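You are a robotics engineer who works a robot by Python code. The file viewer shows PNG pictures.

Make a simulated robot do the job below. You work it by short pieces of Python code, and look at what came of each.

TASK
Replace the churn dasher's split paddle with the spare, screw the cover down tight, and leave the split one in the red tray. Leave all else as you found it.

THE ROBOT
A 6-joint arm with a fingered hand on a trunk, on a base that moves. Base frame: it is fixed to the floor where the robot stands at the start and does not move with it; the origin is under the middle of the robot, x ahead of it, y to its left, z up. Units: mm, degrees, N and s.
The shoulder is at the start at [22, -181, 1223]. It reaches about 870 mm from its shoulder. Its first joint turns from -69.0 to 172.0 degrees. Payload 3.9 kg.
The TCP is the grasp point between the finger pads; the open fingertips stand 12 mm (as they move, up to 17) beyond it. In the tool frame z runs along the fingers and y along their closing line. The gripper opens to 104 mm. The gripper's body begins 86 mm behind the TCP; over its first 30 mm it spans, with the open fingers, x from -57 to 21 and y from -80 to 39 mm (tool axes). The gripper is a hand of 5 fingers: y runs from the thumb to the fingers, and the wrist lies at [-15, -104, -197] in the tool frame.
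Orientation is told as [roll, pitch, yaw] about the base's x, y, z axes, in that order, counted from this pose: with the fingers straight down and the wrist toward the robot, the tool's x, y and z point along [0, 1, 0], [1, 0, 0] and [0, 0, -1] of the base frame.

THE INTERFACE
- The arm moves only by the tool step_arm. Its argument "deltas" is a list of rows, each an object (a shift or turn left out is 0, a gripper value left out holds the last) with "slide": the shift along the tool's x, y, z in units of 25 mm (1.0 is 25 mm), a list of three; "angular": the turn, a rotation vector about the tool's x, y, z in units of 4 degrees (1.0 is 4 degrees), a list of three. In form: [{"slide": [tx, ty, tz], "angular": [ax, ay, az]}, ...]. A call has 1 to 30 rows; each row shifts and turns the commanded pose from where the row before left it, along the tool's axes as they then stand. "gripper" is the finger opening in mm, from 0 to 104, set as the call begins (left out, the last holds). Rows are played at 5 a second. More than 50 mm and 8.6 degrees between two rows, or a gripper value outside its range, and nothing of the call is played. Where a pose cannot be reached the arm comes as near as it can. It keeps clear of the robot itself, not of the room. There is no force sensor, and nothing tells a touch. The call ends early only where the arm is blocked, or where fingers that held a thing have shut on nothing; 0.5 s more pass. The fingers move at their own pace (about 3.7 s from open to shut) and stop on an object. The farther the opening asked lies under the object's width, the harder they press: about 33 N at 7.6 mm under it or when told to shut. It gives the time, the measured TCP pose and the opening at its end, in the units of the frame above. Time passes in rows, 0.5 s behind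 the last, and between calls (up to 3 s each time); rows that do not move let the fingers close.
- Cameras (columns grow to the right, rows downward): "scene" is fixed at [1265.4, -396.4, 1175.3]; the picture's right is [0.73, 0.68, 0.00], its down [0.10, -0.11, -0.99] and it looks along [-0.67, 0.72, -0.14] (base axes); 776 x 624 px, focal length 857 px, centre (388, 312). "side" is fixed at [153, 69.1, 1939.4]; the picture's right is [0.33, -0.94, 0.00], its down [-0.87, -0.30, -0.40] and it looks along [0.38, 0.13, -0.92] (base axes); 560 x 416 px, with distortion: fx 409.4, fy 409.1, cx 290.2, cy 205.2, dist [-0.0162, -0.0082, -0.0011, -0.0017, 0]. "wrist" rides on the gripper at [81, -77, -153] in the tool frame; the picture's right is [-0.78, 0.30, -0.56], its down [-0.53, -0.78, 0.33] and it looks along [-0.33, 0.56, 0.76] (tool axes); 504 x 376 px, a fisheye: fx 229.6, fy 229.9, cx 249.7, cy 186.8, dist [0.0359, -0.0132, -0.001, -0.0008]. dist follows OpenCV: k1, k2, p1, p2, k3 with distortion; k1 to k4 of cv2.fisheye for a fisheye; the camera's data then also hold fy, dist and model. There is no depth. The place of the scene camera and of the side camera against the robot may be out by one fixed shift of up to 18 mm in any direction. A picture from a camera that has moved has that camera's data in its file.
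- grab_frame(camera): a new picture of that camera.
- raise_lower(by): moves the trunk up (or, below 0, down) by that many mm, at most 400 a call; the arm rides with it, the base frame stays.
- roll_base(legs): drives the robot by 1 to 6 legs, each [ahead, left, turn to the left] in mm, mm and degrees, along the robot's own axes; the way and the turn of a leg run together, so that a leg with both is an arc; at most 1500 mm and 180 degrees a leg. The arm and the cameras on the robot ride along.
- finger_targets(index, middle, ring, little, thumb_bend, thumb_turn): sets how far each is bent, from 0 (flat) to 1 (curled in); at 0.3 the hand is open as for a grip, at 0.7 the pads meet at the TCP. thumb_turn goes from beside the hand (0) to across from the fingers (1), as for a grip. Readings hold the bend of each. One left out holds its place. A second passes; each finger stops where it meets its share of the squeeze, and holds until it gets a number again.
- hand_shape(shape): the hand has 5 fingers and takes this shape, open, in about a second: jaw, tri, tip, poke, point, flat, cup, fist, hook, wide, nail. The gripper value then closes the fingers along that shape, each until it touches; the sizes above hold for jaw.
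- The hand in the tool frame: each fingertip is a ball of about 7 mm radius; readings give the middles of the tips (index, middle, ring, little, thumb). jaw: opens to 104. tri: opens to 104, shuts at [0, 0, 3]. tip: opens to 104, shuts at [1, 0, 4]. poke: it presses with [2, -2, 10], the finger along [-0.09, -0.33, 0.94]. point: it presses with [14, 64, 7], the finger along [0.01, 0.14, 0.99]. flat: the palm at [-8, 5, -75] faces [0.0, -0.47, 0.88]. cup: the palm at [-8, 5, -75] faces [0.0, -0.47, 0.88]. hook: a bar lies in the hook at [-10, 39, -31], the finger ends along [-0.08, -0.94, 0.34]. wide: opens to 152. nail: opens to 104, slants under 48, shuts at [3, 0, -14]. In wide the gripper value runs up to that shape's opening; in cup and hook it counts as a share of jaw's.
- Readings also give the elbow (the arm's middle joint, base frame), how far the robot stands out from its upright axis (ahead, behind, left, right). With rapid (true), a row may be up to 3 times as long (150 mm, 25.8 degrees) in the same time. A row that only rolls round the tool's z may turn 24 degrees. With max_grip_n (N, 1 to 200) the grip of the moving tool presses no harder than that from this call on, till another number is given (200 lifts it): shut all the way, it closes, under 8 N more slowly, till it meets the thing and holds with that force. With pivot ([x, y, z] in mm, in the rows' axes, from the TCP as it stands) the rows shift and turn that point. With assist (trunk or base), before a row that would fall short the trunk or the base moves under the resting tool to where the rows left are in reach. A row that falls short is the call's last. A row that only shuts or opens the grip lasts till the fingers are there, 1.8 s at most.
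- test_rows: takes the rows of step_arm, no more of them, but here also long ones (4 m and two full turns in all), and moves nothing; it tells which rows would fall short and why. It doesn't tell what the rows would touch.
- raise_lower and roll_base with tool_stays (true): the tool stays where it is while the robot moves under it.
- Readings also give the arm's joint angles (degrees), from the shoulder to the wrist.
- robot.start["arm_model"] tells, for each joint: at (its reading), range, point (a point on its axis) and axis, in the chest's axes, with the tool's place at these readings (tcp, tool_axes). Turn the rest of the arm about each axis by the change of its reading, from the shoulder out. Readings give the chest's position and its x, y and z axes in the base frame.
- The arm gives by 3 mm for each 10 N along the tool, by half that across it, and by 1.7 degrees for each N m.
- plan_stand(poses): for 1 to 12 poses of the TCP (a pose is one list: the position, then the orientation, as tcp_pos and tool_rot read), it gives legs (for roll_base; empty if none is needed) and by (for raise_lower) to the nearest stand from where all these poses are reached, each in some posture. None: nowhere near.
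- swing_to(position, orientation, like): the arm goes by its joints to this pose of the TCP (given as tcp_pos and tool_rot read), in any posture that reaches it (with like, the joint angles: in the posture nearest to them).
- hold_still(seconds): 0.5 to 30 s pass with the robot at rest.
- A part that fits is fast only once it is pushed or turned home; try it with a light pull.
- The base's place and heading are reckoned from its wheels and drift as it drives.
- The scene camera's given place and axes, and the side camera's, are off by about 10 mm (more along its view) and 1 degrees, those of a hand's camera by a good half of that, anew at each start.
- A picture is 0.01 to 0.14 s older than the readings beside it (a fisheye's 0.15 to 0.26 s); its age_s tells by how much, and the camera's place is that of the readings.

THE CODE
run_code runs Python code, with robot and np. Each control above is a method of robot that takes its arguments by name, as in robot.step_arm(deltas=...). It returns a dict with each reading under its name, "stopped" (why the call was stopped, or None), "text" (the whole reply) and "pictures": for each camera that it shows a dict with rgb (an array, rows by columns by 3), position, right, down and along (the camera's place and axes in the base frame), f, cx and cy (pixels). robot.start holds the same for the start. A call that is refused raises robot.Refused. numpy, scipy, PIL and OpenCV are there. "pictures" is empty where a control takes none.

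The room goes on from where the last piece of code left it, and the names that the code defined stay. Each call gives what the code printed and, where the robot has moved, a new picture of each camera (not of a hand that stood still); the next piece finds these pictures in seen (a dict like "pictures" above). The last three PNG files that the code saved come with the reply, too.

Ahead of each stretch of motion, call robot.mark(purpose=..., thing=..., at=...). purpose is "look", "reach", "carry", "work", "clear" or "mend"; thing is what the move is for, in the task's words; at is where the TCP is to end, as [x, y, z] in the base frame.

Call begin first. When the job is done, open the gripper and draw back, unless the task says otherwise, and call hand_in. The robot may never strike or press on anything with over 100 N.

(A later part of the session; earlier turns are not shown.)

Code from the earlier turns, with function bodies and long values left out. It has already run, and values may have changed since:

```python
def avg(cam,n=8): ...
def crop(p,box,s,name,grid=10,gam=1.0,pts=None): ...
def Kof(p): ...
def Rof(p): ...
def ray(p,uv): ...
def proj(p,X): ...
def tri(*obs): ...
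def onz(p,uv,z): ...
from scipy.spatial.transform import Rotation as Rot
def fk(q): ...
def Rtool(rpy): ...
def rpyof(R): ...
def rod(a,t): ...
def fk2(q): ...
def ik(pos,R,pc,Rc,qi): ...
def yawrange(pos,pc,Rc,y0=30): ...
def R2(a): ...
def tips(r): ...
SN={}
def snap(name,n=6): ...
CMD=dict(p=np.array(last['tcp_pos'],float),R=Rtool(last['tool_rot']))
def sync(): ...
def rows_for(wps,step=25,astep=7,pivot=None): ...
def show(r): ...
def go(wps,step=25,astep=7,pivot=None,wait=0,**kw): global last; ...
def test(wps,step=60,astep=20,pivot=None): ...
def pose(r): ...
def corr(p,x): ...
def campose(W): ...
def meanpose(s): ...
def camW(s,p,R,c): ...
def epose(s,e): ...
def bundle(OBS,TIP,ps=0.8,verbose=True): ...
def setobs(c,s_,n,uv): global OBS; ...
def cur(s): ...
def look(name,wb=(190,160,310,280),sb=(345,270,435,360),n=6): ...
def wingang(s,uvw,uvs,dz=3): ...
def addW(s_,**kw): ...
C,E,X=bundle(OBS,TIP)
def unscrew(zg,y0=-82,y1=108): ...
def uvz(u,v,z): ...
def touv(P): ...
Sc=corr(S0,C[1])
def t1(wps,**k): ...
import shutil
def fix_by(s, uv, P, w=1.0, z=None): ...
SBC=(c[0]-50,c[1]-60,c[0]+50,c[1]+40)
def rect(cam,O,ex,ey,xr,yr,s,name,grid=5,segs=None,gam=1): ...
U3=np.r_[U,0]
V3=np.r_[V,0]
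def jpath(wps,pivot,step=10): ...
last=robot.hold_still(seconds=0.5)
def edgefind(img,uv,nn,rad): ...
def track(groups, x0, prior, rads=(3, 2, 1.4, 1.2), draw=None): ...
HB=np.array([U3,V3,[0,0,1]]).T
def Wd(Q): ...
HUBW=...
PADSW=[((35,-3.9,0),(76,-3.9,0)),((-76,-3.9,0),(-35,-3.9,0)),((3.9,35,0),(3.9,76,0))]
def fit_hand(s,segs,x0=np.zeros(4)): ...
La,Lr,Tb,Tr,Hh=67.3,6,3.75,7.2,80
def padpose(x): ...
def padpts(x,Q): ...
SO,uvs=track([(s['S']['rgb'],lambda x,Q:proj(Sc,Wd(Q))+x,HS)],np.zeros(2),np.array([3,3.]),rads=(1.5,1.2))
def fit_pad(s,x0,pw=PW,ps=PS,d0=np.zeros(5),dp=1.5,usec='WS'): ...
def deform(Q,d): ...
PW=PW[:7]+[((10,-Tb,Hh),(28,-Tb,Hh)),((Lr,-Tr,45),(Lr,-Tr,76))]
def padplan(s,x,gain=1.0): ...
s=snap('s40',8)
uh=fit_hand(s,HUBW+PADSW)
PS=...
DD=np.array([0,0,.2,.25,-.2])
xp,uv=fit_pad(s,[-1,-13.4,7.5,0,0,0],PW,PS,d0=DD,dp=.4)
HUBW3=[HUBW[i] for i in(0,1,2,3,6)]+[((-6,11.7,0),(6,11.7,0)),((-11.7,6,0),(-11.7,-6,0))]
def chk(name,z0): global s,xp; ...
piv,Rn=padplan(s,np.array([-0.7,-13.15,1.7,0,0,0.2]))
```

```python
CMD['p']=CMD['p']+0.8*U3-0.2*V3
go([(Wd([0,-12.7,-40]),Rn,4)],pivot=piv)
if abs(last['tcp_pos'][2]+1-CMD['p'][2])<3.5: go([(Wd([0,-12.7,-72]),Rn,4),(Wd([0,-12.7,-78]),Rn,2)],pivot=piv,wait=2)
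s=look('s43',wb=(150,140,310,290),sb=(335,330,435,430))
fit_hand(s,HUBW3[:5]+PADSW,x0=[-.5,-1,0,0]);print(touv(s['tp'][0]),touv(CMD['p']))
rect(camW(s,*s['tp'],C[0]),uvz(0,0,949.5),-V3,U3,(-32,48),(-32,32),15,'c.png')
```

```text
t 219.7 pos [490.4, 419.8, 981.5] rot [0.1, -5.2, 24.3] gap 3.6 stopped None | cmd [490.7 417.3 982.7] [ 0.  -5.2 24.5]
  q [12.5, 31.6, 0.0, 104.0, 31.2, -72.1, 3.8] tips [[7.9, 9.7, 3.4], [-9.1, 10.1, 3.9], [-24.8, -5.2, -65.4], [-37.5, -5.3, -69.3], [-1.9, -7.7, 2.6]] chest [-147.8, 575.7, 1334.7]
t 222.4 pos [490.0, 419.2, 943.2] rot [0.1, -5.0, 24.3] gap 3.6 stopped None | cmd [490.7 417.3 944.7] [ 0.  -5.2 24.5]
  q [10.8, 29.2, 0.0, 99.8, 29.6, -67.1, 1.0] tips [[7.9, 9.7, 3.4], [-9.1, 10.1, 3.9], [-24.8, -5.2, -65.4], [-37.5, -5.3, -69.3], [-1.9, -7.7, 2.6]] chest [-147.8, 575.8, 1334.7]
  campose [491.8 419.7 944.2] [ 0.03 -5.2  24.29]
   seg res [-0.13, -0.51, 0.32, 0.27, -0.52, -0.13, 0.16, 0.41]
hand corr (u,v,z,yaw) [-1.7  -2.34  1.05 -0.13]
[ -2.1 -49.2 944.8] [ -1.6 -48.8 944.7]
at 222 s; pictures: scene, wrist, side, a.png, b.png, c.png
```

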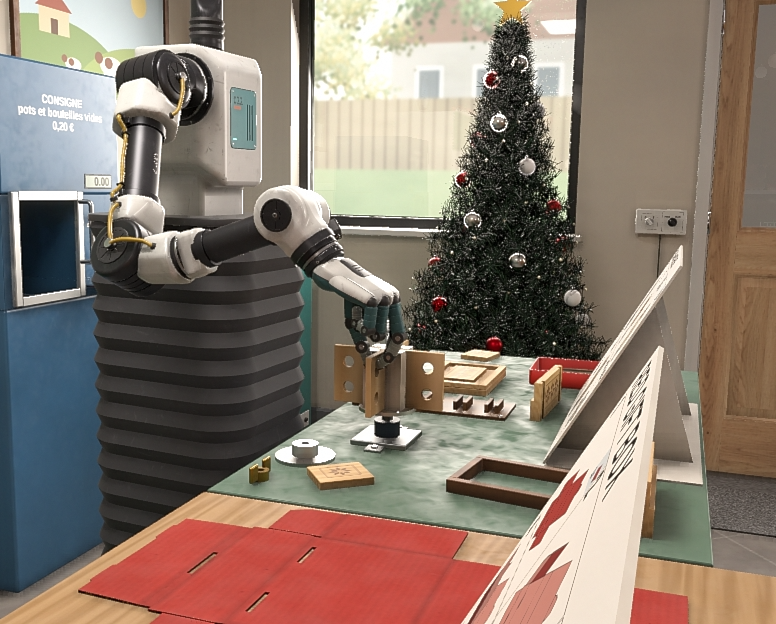

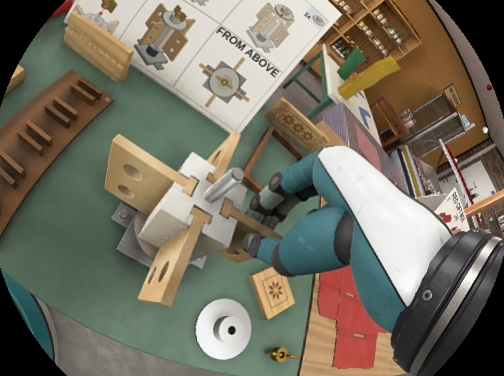

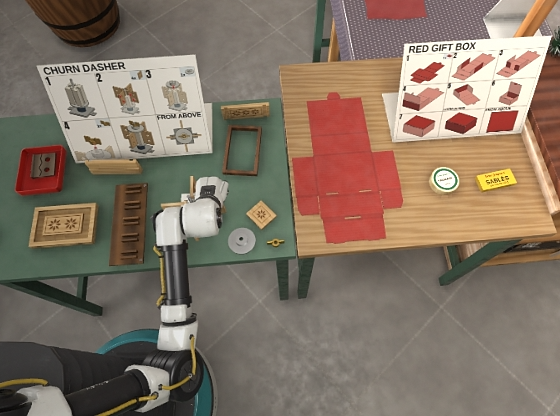

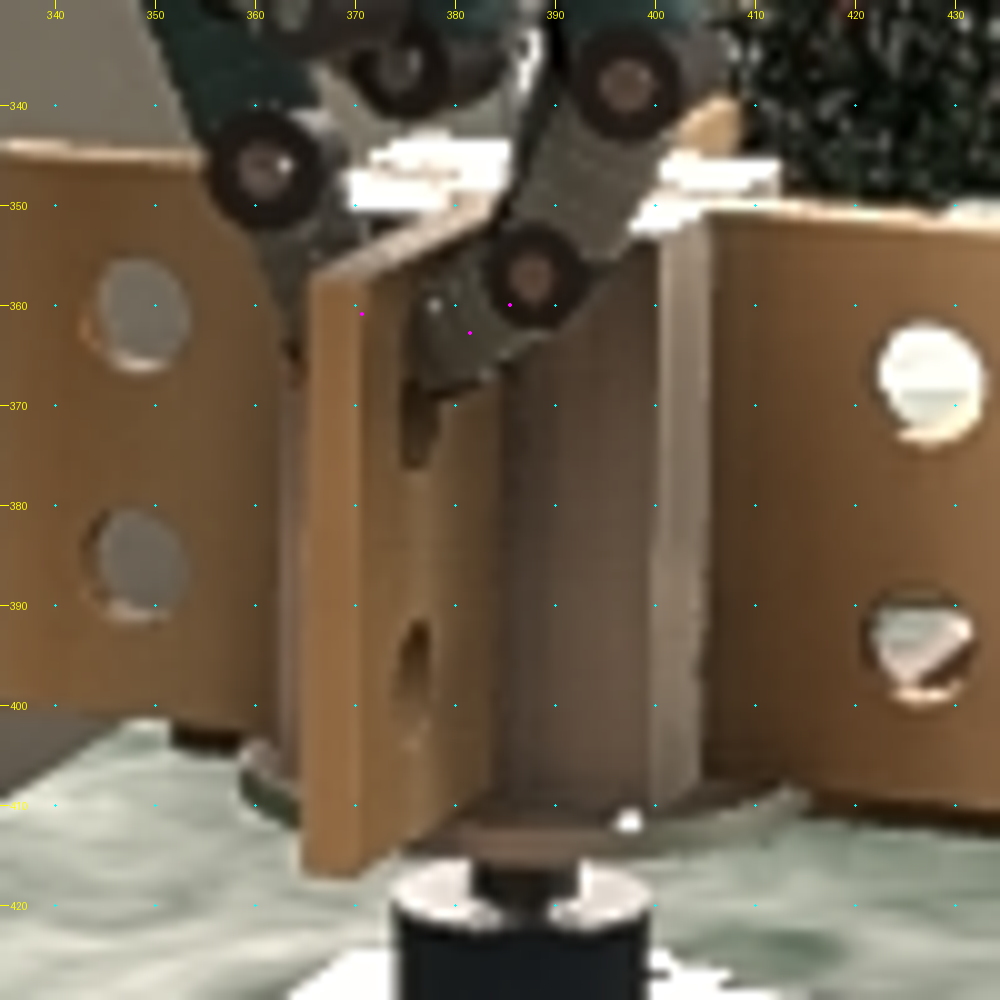

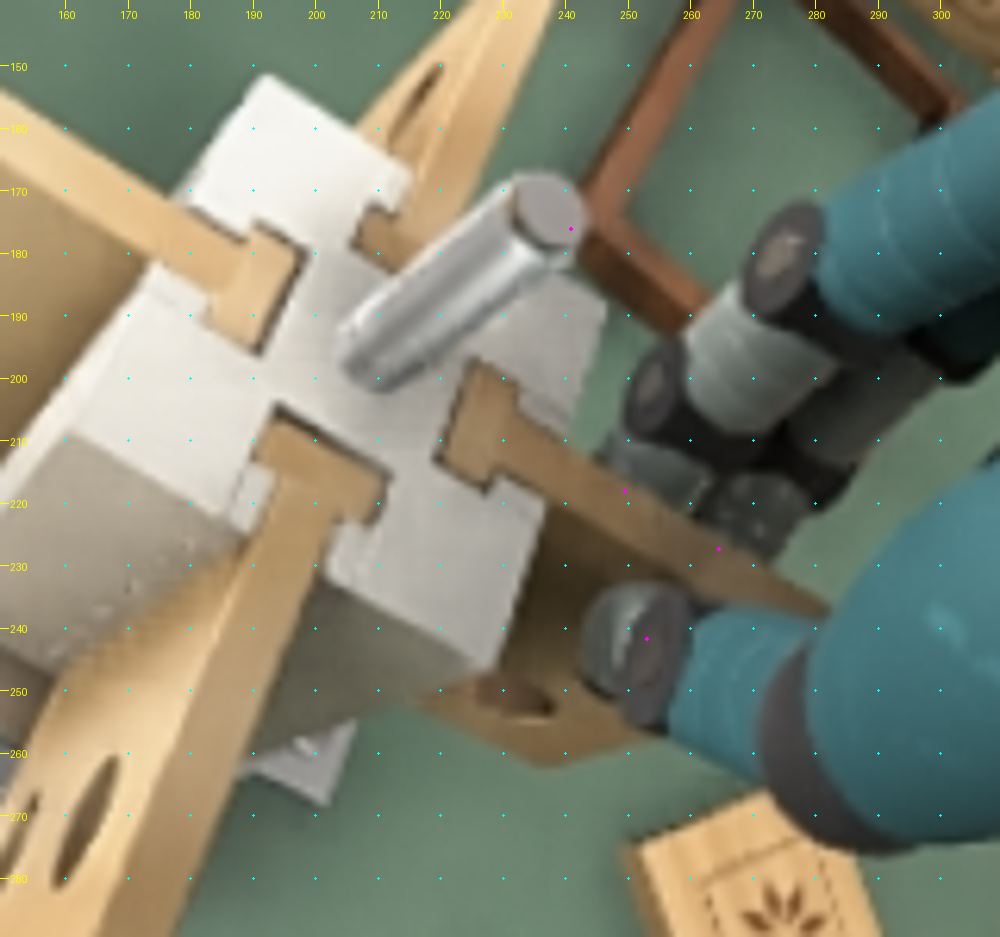

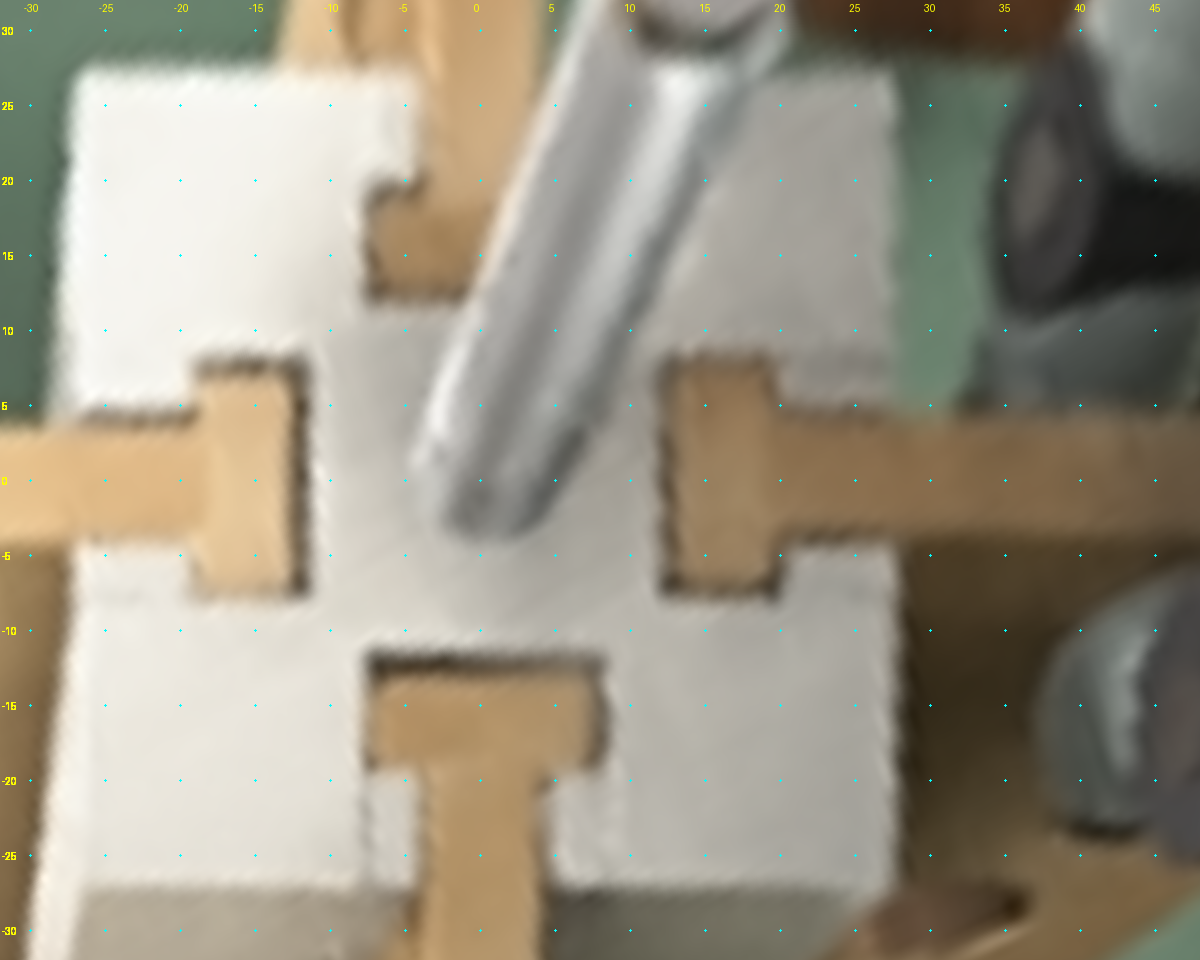

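```python
go([(Wd([0,-12.7,-82])  ,Rn,1.4)],pivot=piv,wait=1)
robot.mark(purpose='clear',thing='spare paddle',at=uvz(0,-49,975))
go([],gripper=30,wait=1)
s=look('s44',wb=(150,140,310,290),sb=(335,330,435,430));shutil.copy('a.png','c.png')
fit_hand(s,HUBW3[:5]+PADSW,x0=[-1.4,-1.9,0.5,0]);print(touv(s['tp'][0]),touv(CMD['p']));CMD['p'],CMD['R']=s['tp'][0].copy(),s['tp'][1].copy()
PV=np.array([0,-0.6,0])
robot.mark(purpose='reach',thing='cover',at=uvz(-72,-114,838))
go([(uvz(-1,-50,972),[0,-3,25],10),(uvz(-25,-72,985),[0,0,25]),(uvz(-62,-106,972),[0,0,25]),(uvz(-72,-114,935),[0,0,25]),(uvz(-72,-114,875),[0,0,25]),(uvz(-72,-114,857),[0,0,25],10)],pivot=PV,step=22,gripper=48,wait=2)
s=look('s45',wb=(180,160,310,290),sb=SBC)
```

```text
t 223.3 pos [491.1, 419.2, 941.5] rot [0.0, -5.2, 24.3] gap 3.6 stopped None | cmd [490.7 417.3 940.7] [ 0.  -5.2 24.5]
  q [10.8, 29.1, 0.0, 99.4, 29.6, -66.6, 0.8] tips [[7.9, 9.7, 3.4], [-9.1, 10.1, 3.9], [-24.8, -5.2, -65.4], [-37.5, -5.3, -69.3], [-1.9, -7.7, 2.6]] chest [-148.1, 576.7, 1334.0]
t 224.9 pos [491.3, 417.9, 940.3] rot [0.1, -5.2, 24.3] gap 29.7 stopped None | cmd [490.7 417.3 940.7] [ 0.  -5.2 24.5]
  q [10.8, 29.0, 0.0, 99.3, 29.6, -66.6, 0.7] tips [[7.8, 21.7, 4.6], [-8.8, 21.4, 3.7], [-24.4, -6.9, -56.1], [-35.2, -8.6, -61.8], [-0.1, -22.7, 2.7]] chest [-147.9, 576.7, 1334.0]
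  campose [491.9 419.6 940.1] [ 0.08 -5.2  24.17]
   seg res [-0.12, -0.33, 0.32, 0.19, -0.53, -0.16, 0.19, 0.47]
hand corr (u,v,z,yaw) [-1.88 -1.96  1.12 -0.05]
[ -2.  -49.8 941.3] [ -1.6 -48.8 940.7]
t 228.6 pos [455.9, 331.6, 855.9] rot [-0.1, -0.1, 25.4] gap 46.2 stopped None | cmd [455.3 328.5 857. ] [ 0.  0. 25.]
  q [0.9, 38.0, 0.0, 90.8, 41.1, -54.4, -5.7] tips [[8.2, 31.0, 4.5], [-8.9, 31.1, 4.0], [-25.3, -7.8, -55.2], [-35.2, -8.6, -61.8], [0.5, -32.4, 3.2]] chest [-147.5, 575.5, 1335.0]
  campose [456.4 332.8 856.2] [-0.26 -0.22 25.41]
at 229 s; pictures: scene, wrist, side, c.png, a.png, b.png
```

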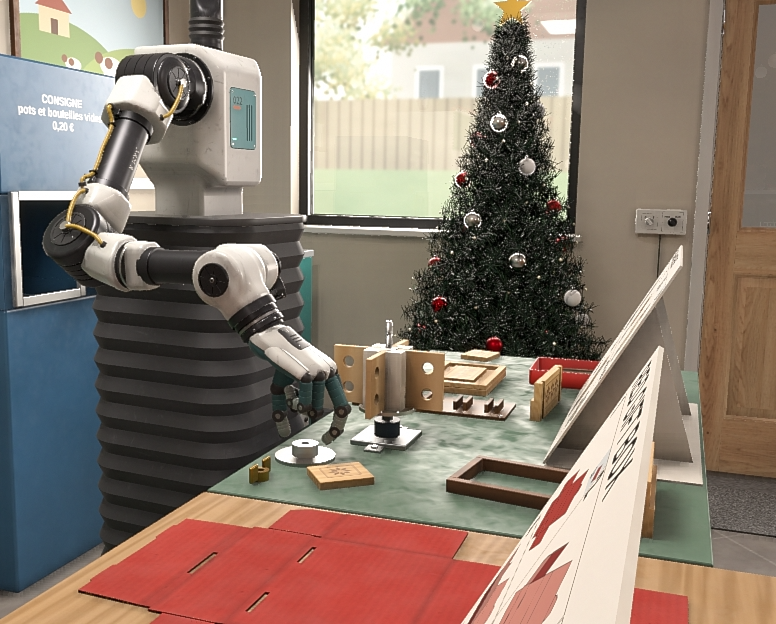

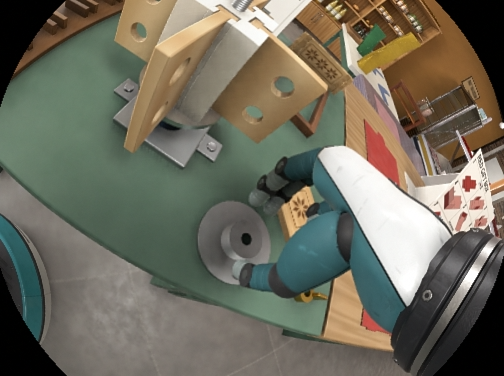

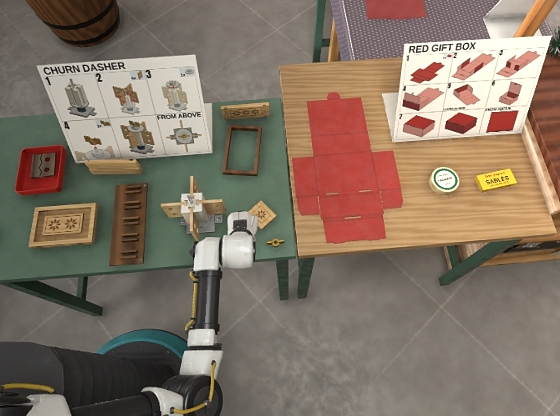

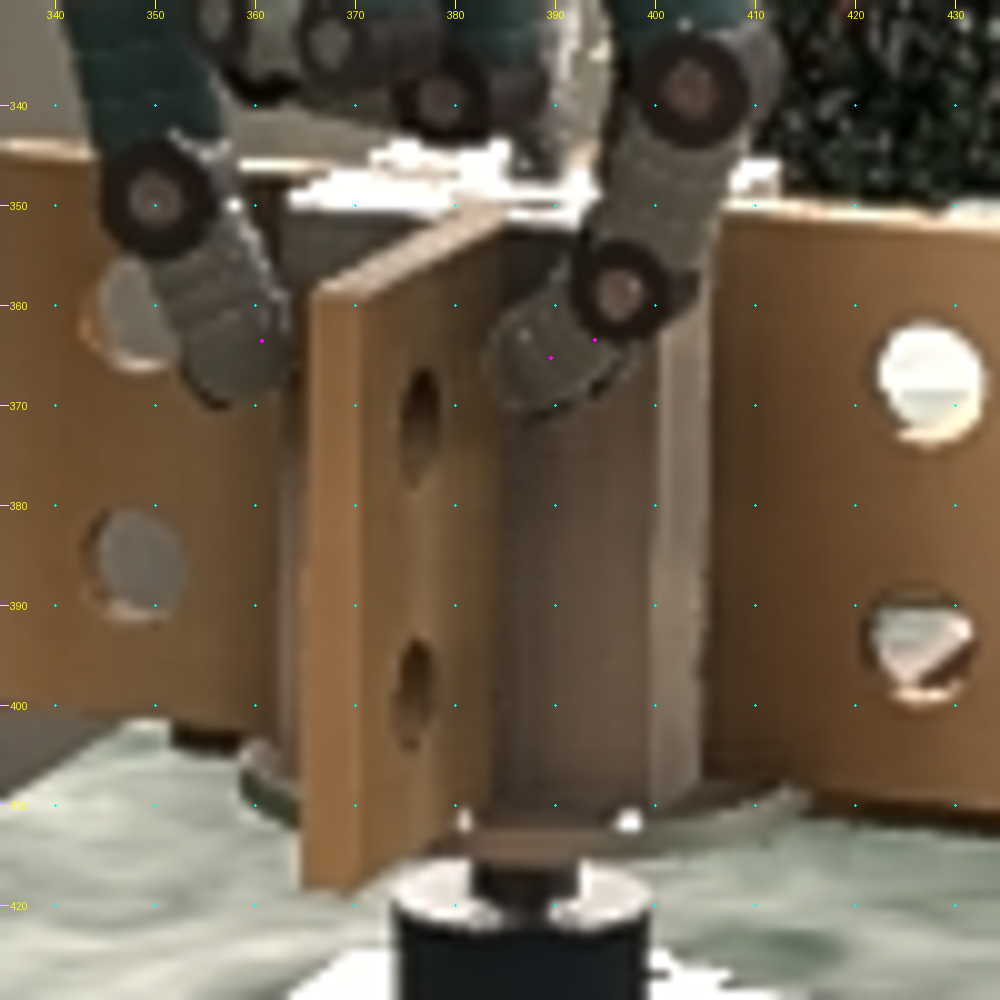

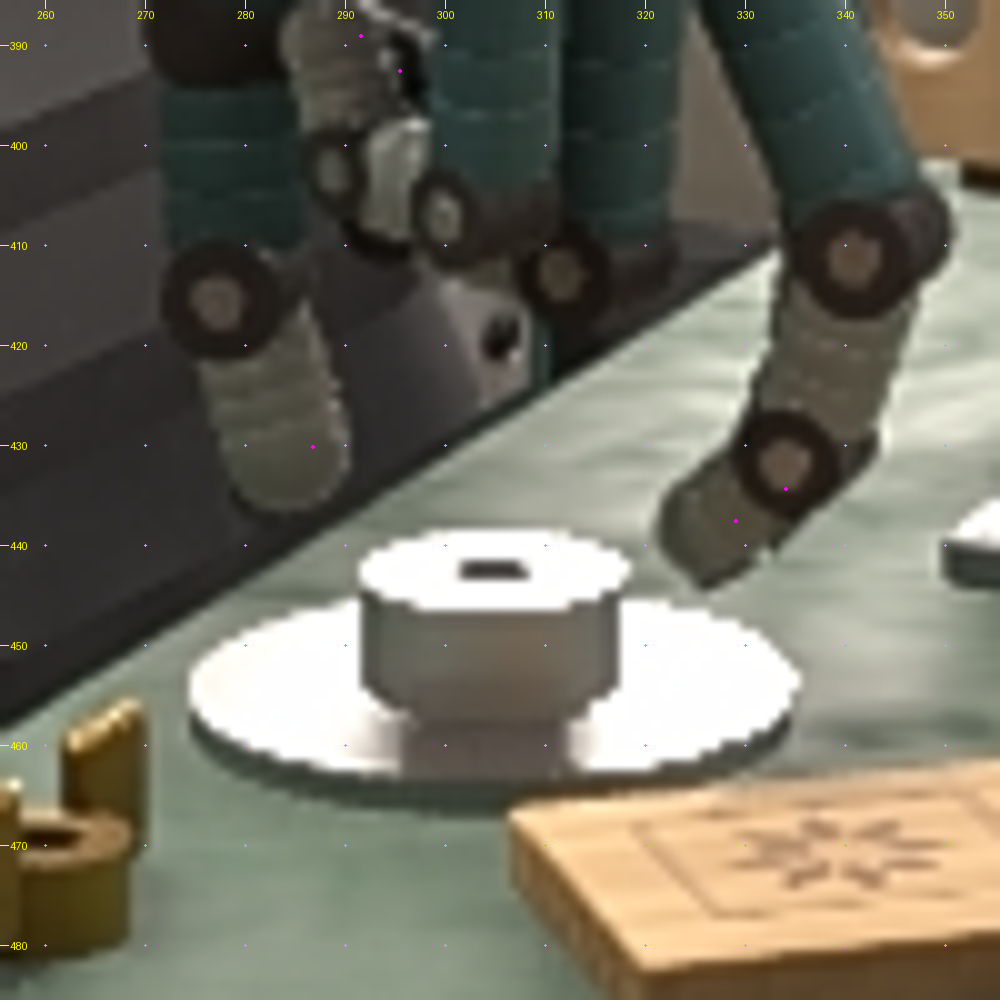

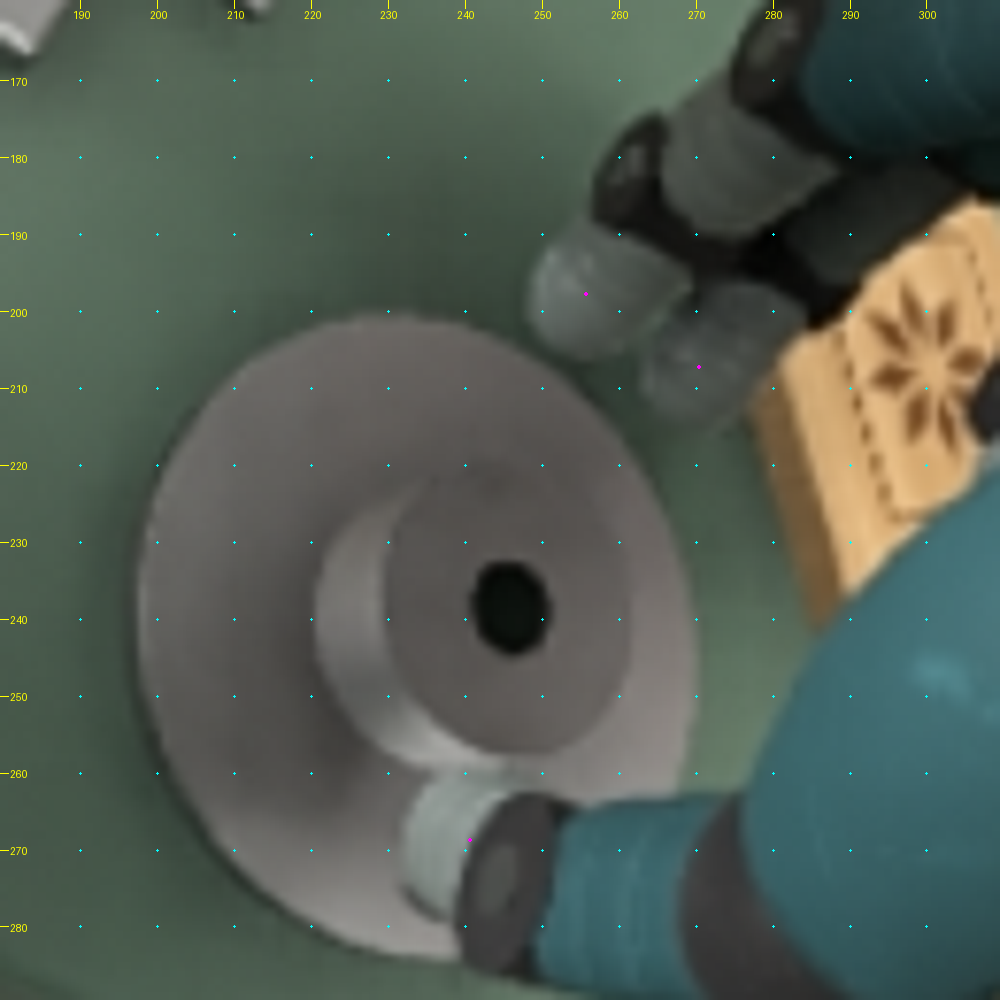

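```python
s=SN['s45'];CMD['p'],CMD['R']=[a.copy() for a in meanpose(s)]
cv_=onz(cur(s),(246,238.5),839.8);print(cv_,CMD['R'].T@(cv_-CMD['p']))
go([([cv_[0],cv_[1],848],[0,0,25]),([cv_[0],cv_[1],837.8],[0,0,25])],pivot=PV,step=4)
robot.mark(purpose='carry',thing='cover (onto the stud)',at=uvz(0,0,968))
go([],gripper=0,wait=4,max_grip_n=12)
s=look('s46',wb=(180,160,310,290),sb=SBC);shutil.copy('b.png','c.png')
DR=1.4*U3+1.9*V3+[0,0,-0.7]   # readings minus first-stand frame
CMD['p']=CMD['p']-DR
go([(uvz(-73,-115,860),[0,0,25],8),(uvz(-72,-114,970),[0,0,25]),(uvz(-55,-88,1015),[0,0,25]),(uvz(-10,-16,1024),[0,0,25],18),(uvz(0,0,1020),[0,0,25],10),(uvz(0,0,1012),[0,0,25],4)],pivot=PV,step=22,wait=3)
s=look('s47',wb=(150,160,310,290),sb=(350,280,430,360))
```

```text
[455.1 329.3 839.8] [-2.14263125 -2.2321578  16.23085825]
t 230.3 pos [455.3, 329.3, 838.6] rot [0.3, 0.0, 25.0] gap 46.2 stopped None | cmd [455.6 329.6 837.8] [ 0.  0. 25.]
  q [1.4, 36.6, 0.0, 87.6, 41.2, -52.7, -7.6] tips [[8.2, 31.0, 4.5], [-8.9, 31.1, 4.0], [-25.3, -7.8, -55.2], [-35.2, -8.6, -61.8], [0.5, -32.4, 3.2]] chest [-147.5, 575.5, 1335.0]
t 232.2 pos [455.0, 328.8, 838.1] rot [0.3, 0.0, 24.9] gap 28.1 stopped None | cmd [455.6 329.6 837.8] [ 0.  0. 25.]
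  q [1.3, 36.6, 0.0, 87.6, 41.3, -52.6, -7.6] tips [[9.3, 21.2, 3.9], [-8.6, 21.7, 3.4], [-24.5, -6.3, -62.7], [-35.9, -7.1, -67.7], [0.2, -21.0, 3.5]] chest [-147.4, 575.4, 1335.0]
  campose [453.7 329.7 837.8] [ 0.35  0.02 24.8 ]
t 237.1 pos [473.7, 462.7, 1009.6] rot [0.2, 0.1, 25.0] gap 27.1 stopped None | cmd [ 471.9  462.3 1012. ] [ 0.  0. 25.]
  q [19.6, 22.6, 0.0, 107.0, 24.4, -88.1, 2.8] tips [[9.3, 21.2, 3.9], [-9.2, 21.6, 3.1], [-24.8, -3.8, -64.7], [-37.0, -5.8, -70.2], [0.2, -21.0, 3.5]] chest [-147.4, 576.0, 1334.0]
  campose [ 474.3  464.2 1011.5] [ 0.32  0.   24.9 ]
at 237 s; pictures: scene, wrist, side, c.png, a.png, b.png
```

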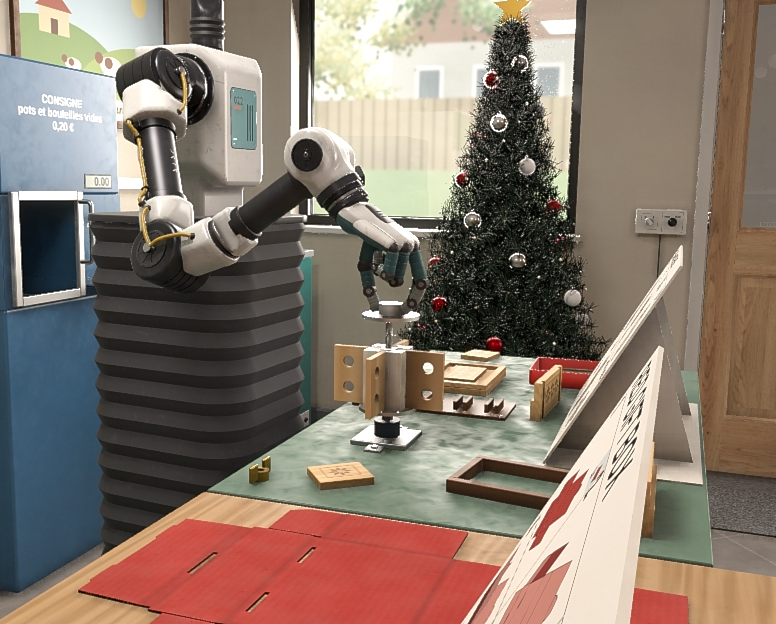

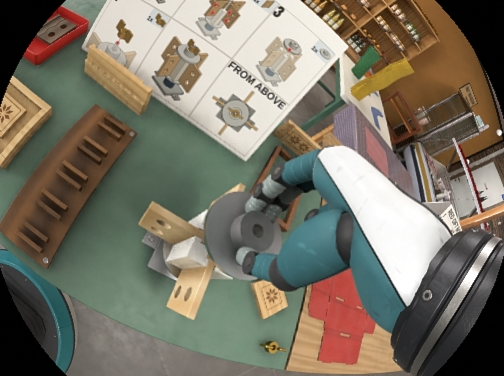

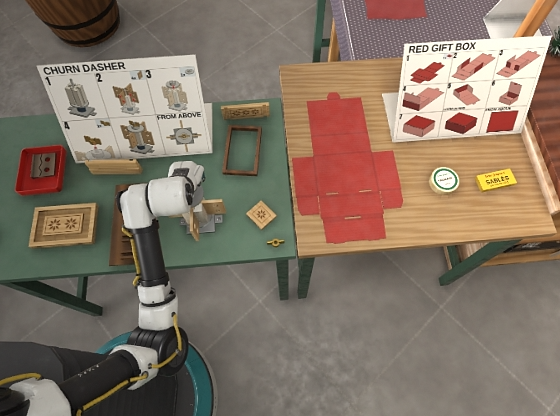

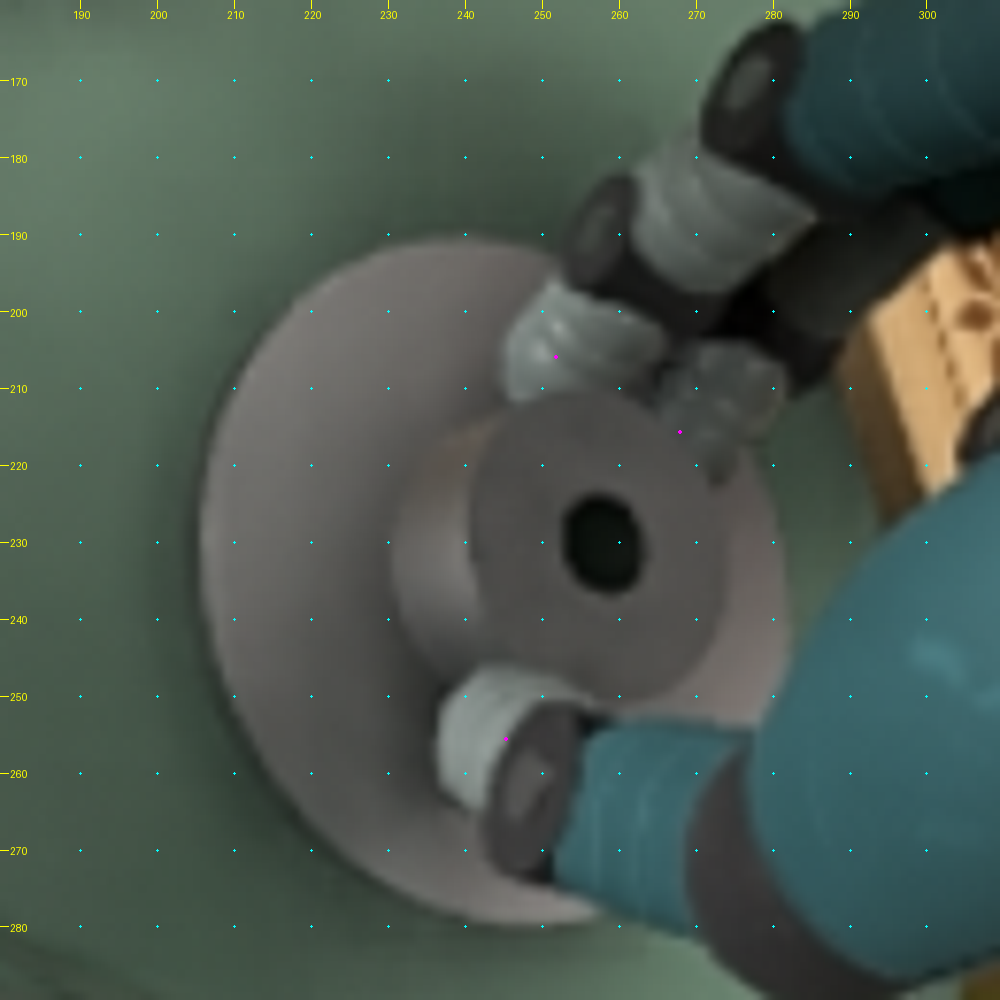

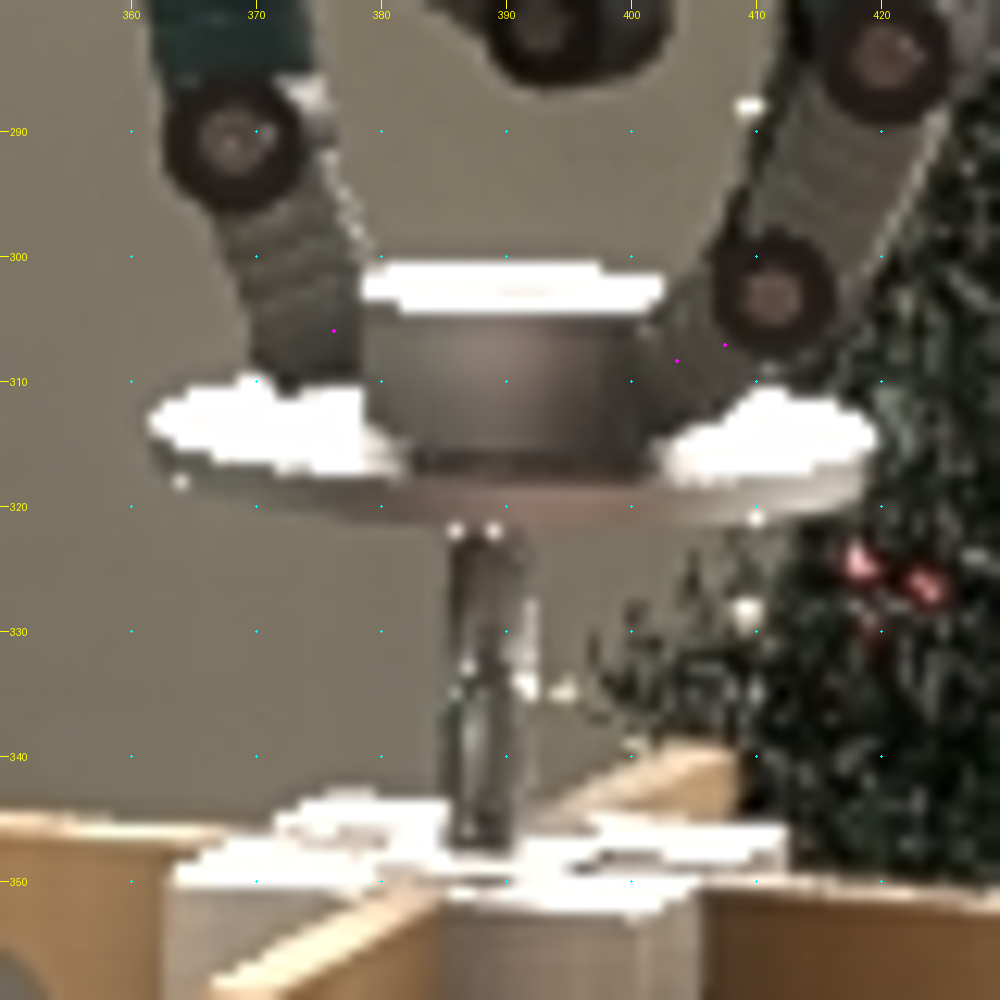

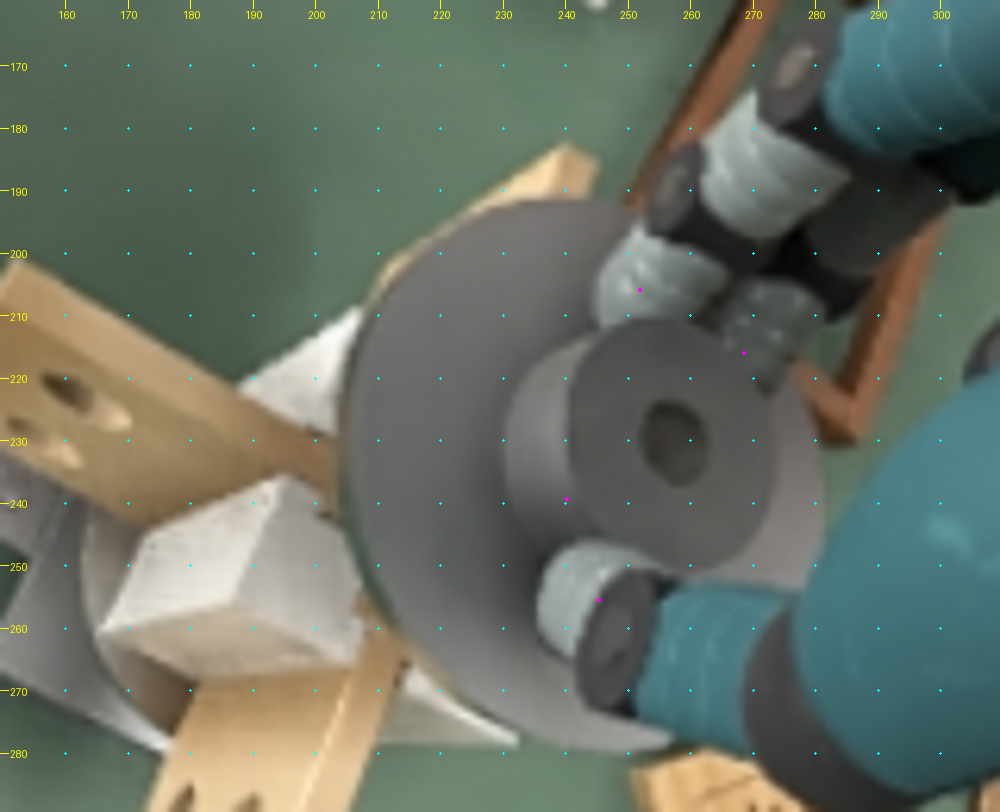

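```python
PADS2=[((3.9,45,0),(3.9,76,0)),((-76,-3.9,0),(-48,-3.9,0)),((-79.6,3.9,-5),(-79.6,3.9,-75)),((-76,3.9,-80),(-45,3.9,-80)),((-3.9,76,-80),(-3.9,45,-80)),((3.9,79.6,-8),(3.9,79.6,-75)),((79.6,3.9,-25),(79.6,3.9,-2)),((-79.6,-3,0),(-79.6,3,0))]
def arc(r,z,a0,a1,st=12):
    an=np.radians(np.linspace(a0,a1,max(2,int(abs(a1-a0)/st)+1)));k=1/np.cos((an[1]-an[0])/2)**.66
    P_=[(k*r*np.cos(a),k*r*np.sin(a),z) for a in an];return list(zip(P_[:-1],P_[1:]))
CW=arc(40,5,25,65)+arc(40,0,105,170)+arc(40,5,-75,-50)+arc(5.5,20,0,360,30)+arc(17,20,60,150)+arc(17,20,-130,-50)
CS=arc(40,0,-160,-80)+[((-17*.956,-17*.292,8),(-17*.956,-17*.292,17))][:0]
def rigid(x,Q): return x[:3]+np.array(Q)@Rot.from_rotvec(np.radians([x[3],x[4],0])).as_matrix().T
def fit_round(s,x0,cw_,cs_):
    cw=camW(s,*s['tp'],C[0]);g=[(s['W']['rgb'],lambda x,Q:proj(cw,Wd(rigid(x,Q))),cw_)]
    if cs_:g.append((s['S']['rgb'],lambda x,Q:proj(Sc,Wd(rigid(x,Q)))+SO,cs_))
    x,uv=track(g,np.array(x0,float),np.array([5,5,1.5,2,2.]),rads=(2.5,1.5,1.2));print('part',x.round(2));return x,uv
for k,h0,x0 in[('s23',[0,0,0,0],[0,0,12,0,0]),('s24',[0,0,0,0],[-2,0,52.5,0,0]),('s47',[-1.4,-1.9,.7,0],[2.5,0,43.5,0,0])]:
    s=SN[k];uh=fit_hand(s,PADS2,x0=h0);print(touv(s['tp'][0]));xc,uv=fit_round(s,x0,CW,CS)
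crop(s['W'],(130,170,300,325),7,'b.png',pts=np.r_[uh,uv[0]],grid=0)
rim=np.array([a for a,b in arc(40,5,0,360)+arc(17,20,0,360)]);crop(s['S'],(350,290,430,360),14,'a.png',pts=np.r_[uv[1],proj(Sc,Wd(rigid(xc,rim)))+SO],grid=0)
```

```text
seg res [-0.15, 0.09, -0.03, -0.16, -0.23, -0.07, -0.14, 0.13]
hand corr (u,v,z,yaw) [-0.19  0.14 -0.78  0.2 ]
[  0.3   1.7 979.1]
   seg res [-0.09, 0.13, 0.09, 0.64, 0.07, -0.19, 0.27, 0.83, 0.87, 0.64, 0.0, 0.48, 0.43, -0.31, -0.32, 0.41, 0.8, 0.95, 0.5, 0.96, 0.04, 0.71, 0.48, 0.32, 0.02, 0.0, -0.4, -0.76, -0.77, -0.39, -0.15, 0.1, -0.07, -0.02, 0.1]
   seg res [0.62, 0.12, -0.1, -0.02, -0.01, 0.56]
part [-0.36 -1.5  10.87 -1.8   2.72]
   seg res [-0.09, 0.04, -0.05, -0.07, -0.27, -0.08, -0.16, -0.07]
hand corr (u,v,z,yaw) [0.39 1.   0.13 0.21]
[  -0.5    1.5 1020.4]
   seg res [-0.49, -0.13, 0.17, 0.58, 0.24, -0.01, 0.32, 0.47, 0.7, 0.5, 0.3, 0.24, -0.13, -0.39, -0.41, -0.59, -0.39, -0.32, -0.05, 0.21, 0.37, 0.23, 0.34, -0.08, -0.13, -0.13, -0.38, -0.8, -0.85, -0.07, 0.05, 0.2, -0.03, -0.14, -0.11]
   seg res [0.74, 0.25, 0.09, 0.56, 0.27, 0.73]
part [-1.56 -1.88 51.92 -1.55  2.71]
   seg res [-0.06, 0.1, -0.18, -0.17, -0.19, -0.08, -0.17, 0.13]
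hand corr (u,v,z,yaw) [-0.52 -1.35  1.03 -0.06]
[   2.5   -1.3 1011.6]
   seg res [0.01, 0.34, -0.22, 1.16, -0.5, 1.24, 0.22, -0.32, 0.53, -0.26, 0.11, -0.04, -0.01, -0.14, -0.29, -0.13, -0.47, -0.03, 0.27, 0.4, 0.16, 0.0, -0.02, 0.4, 0.28, 0.45, 0.19, -0.35, -0.51, 0.64, 0.74, 0.72, 0.46, 0.12, 0.05]
   seg res [0.95, 0.16, -0.2, -0.07, 0.22, 0.62]
part [ 0.41  0.05 47.1  -0.4   4.66]
at 237 s; pictures: b.png, a.png
```

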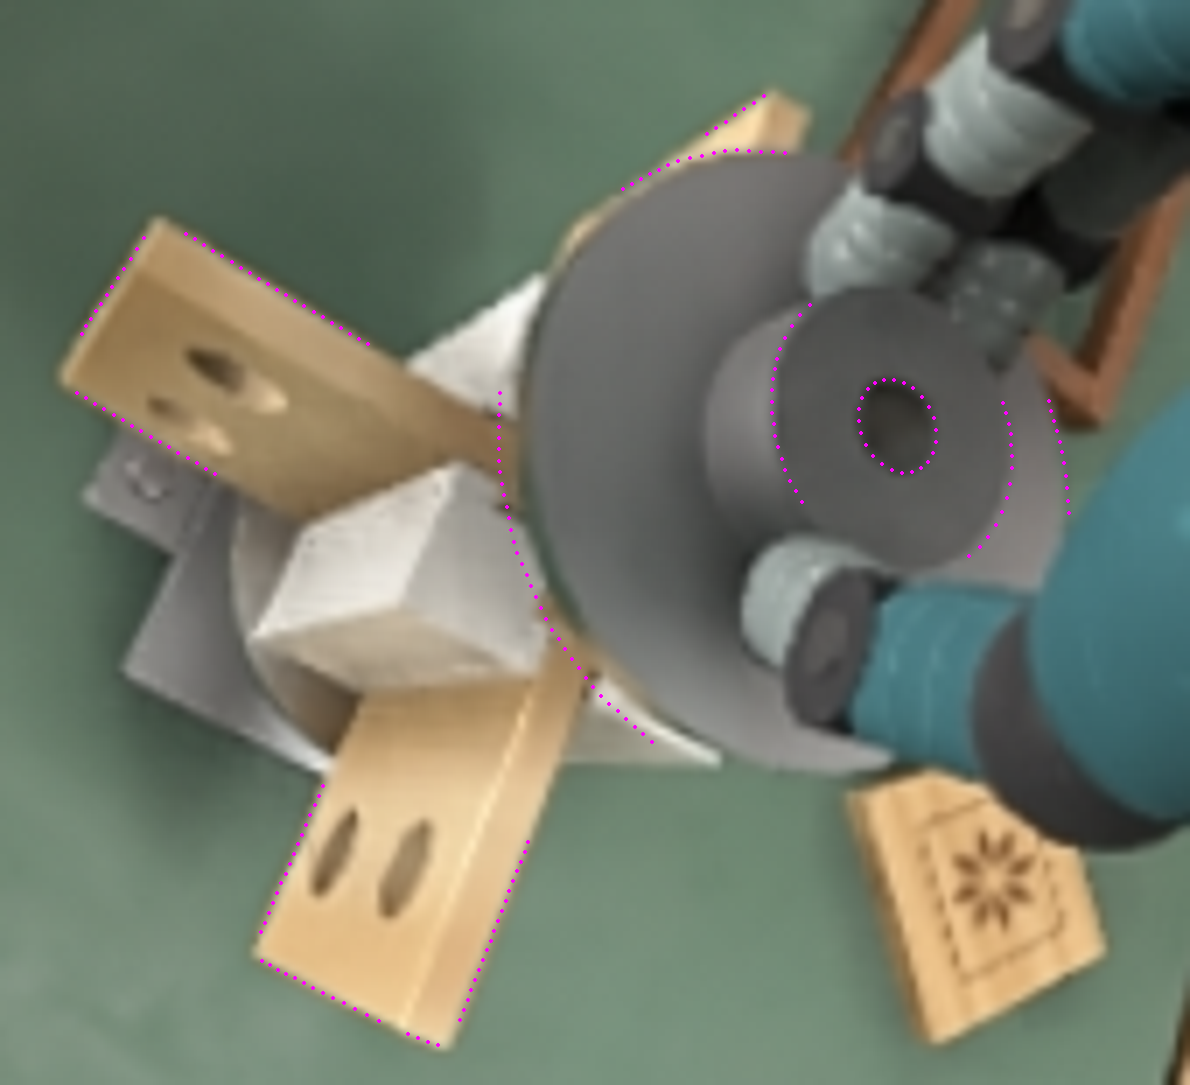

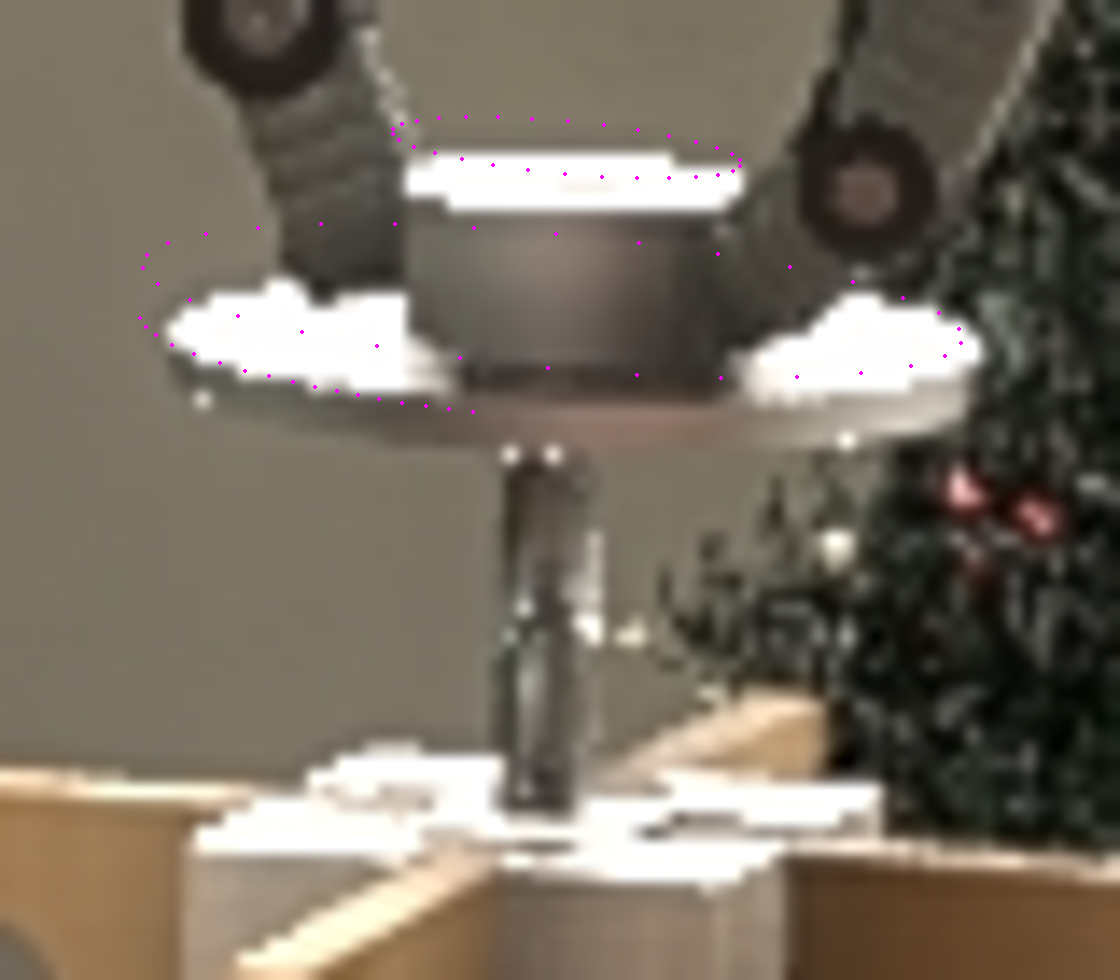

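```python
def hubpt(s,uvw,uvs):
    P_,e=tri((camW(s,*s['tp'],C[0]),uvw),(Sc,np.array(uvs)-SO));o,d=ray(Sc,np.array(uvs)-SO);t=np.linalg.norm(P_-o);z=(o+d*t)[2]
    return touv(onz(camW(s,*s['tp'],C[0]),uvw,z)),touv(P_),e
def centroid(s,c,r=9):
    a=s['W']['rgb'].mean(2);x0,y0=int(c[0])-r,int(c[1])-r;a=a[y0:y0+2*r+2,x0:x0+2*r+2];lo,hi=np.percentile(a,15),np.percentile(a,70)
    w=np.clip((hi-a)/(hi-lo)*2-.5,0,1);yy,xx=np.mgrid[:a.shape[0],:a.shape[1]];return np.array([x0+(w*xx).sum()/w.sum(),y0+(w*yy).sum()/w.sum()])
h24=centroid(SN['s24'],(258.8,233.7));h47=centroid(SN['s47'],(257.4,230.3));print(h24,h47,centroid(SN['s46'],(258,230)))
print(hubpt(SN['s23'],h24,(387.8,325.5)));print(hubpt(SN['s24'],h24,(387,295.7)));print(hubpt(SN['s47'],h47,(390.5,302.6)))
print(proj(Sc,[uvz(0,0,969.6),uvz(0,0,988.3),uvz(0,0,1013)])+SO)
print(touv(onz(camW(SN['s23'],*SN['s23']['tp'],C[0]),(264.3,230.8),988.3)))
```

```text
[258.47713686 233.72176893] [257.28290491 229.99728836] [257.81100994 230.22515988]
(array([ -1. ,  -0.1, 981.2]), array([ -0.7,  -0.1, 981.2]), [0.2, 0.2])
(array([  -1.7,   -0.4, 1022.3]), array([  -1.9,   -0.4, 1022.4]), [0.2, 0.2])
(array([   3.7,   -1.2, 1013.2]), array([   3.5,   -1.2, 1013.3]), [0.2, 0.2])
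[[388.1171765  333.87025388]
 [388.27153737 320.40824073]
 [388.47653305 302.53029855]]
[  0.2  -0.2 988.3]
at 237 s; pictures: none, as the robot has not moved
```

```python
def nudge(d,step=1.5,wait=3,**k): return go([(CMD['p']+HB@np.array(d,float),CMD['R'])],step=step,wait=wait,**k)
nudge([-3.7,1.1,-2.8],step=2)
s=look('s48',wb=(150,160,310,290),sb=(350,280,430,360));fit_hand(s,PADS2,x0=[-1,-1.5,.7,0]);print(touv(s['tp'][0]))
h=centroid(s,(257.4,230.3));print(h,touv(onz(camW(s,*s['tp'],C[0]),h,s['tp'][0][2]+1.7)))
```

```text
t 238.4 pos [469.4, 462.9, 1008.4] rot [0.3, 0.1, 24.9] gap 27.1 stopped None | cmd [ 468.1  461.8 1009.2] [ 0.  0. 25.]
  q [18.5, 22.8, 0.0, 108.0, 24.5, -87.9, 3.2] tips [[9.3, 21.2, 3.9], [-9.2, 21.6, 3.1], [-24.8, -3.8, -64.7], [-37.0, -5.8, -70.2], [0.2, -21.0, 3.5]] chest [-147.5, 576.0, 1334.0]
  campose [ 469.5  462.9 1007. ] [ 0.35  0.02 24.79]
   seg res [-0.09, 0.11, -0.1, -0.15, -0.27, -0.11, -0.21, -0.03]
hand corr (u,v,z,yaw) [-0.84 -1.8   1.29  0.04]
[  -2.2   -0.2 1009. ]
[257.6481998  230.77944946] [  -1.3   -0.7 1010.7]
at 238 s; pictures: scene, wrist, side, a.png, b.png
```

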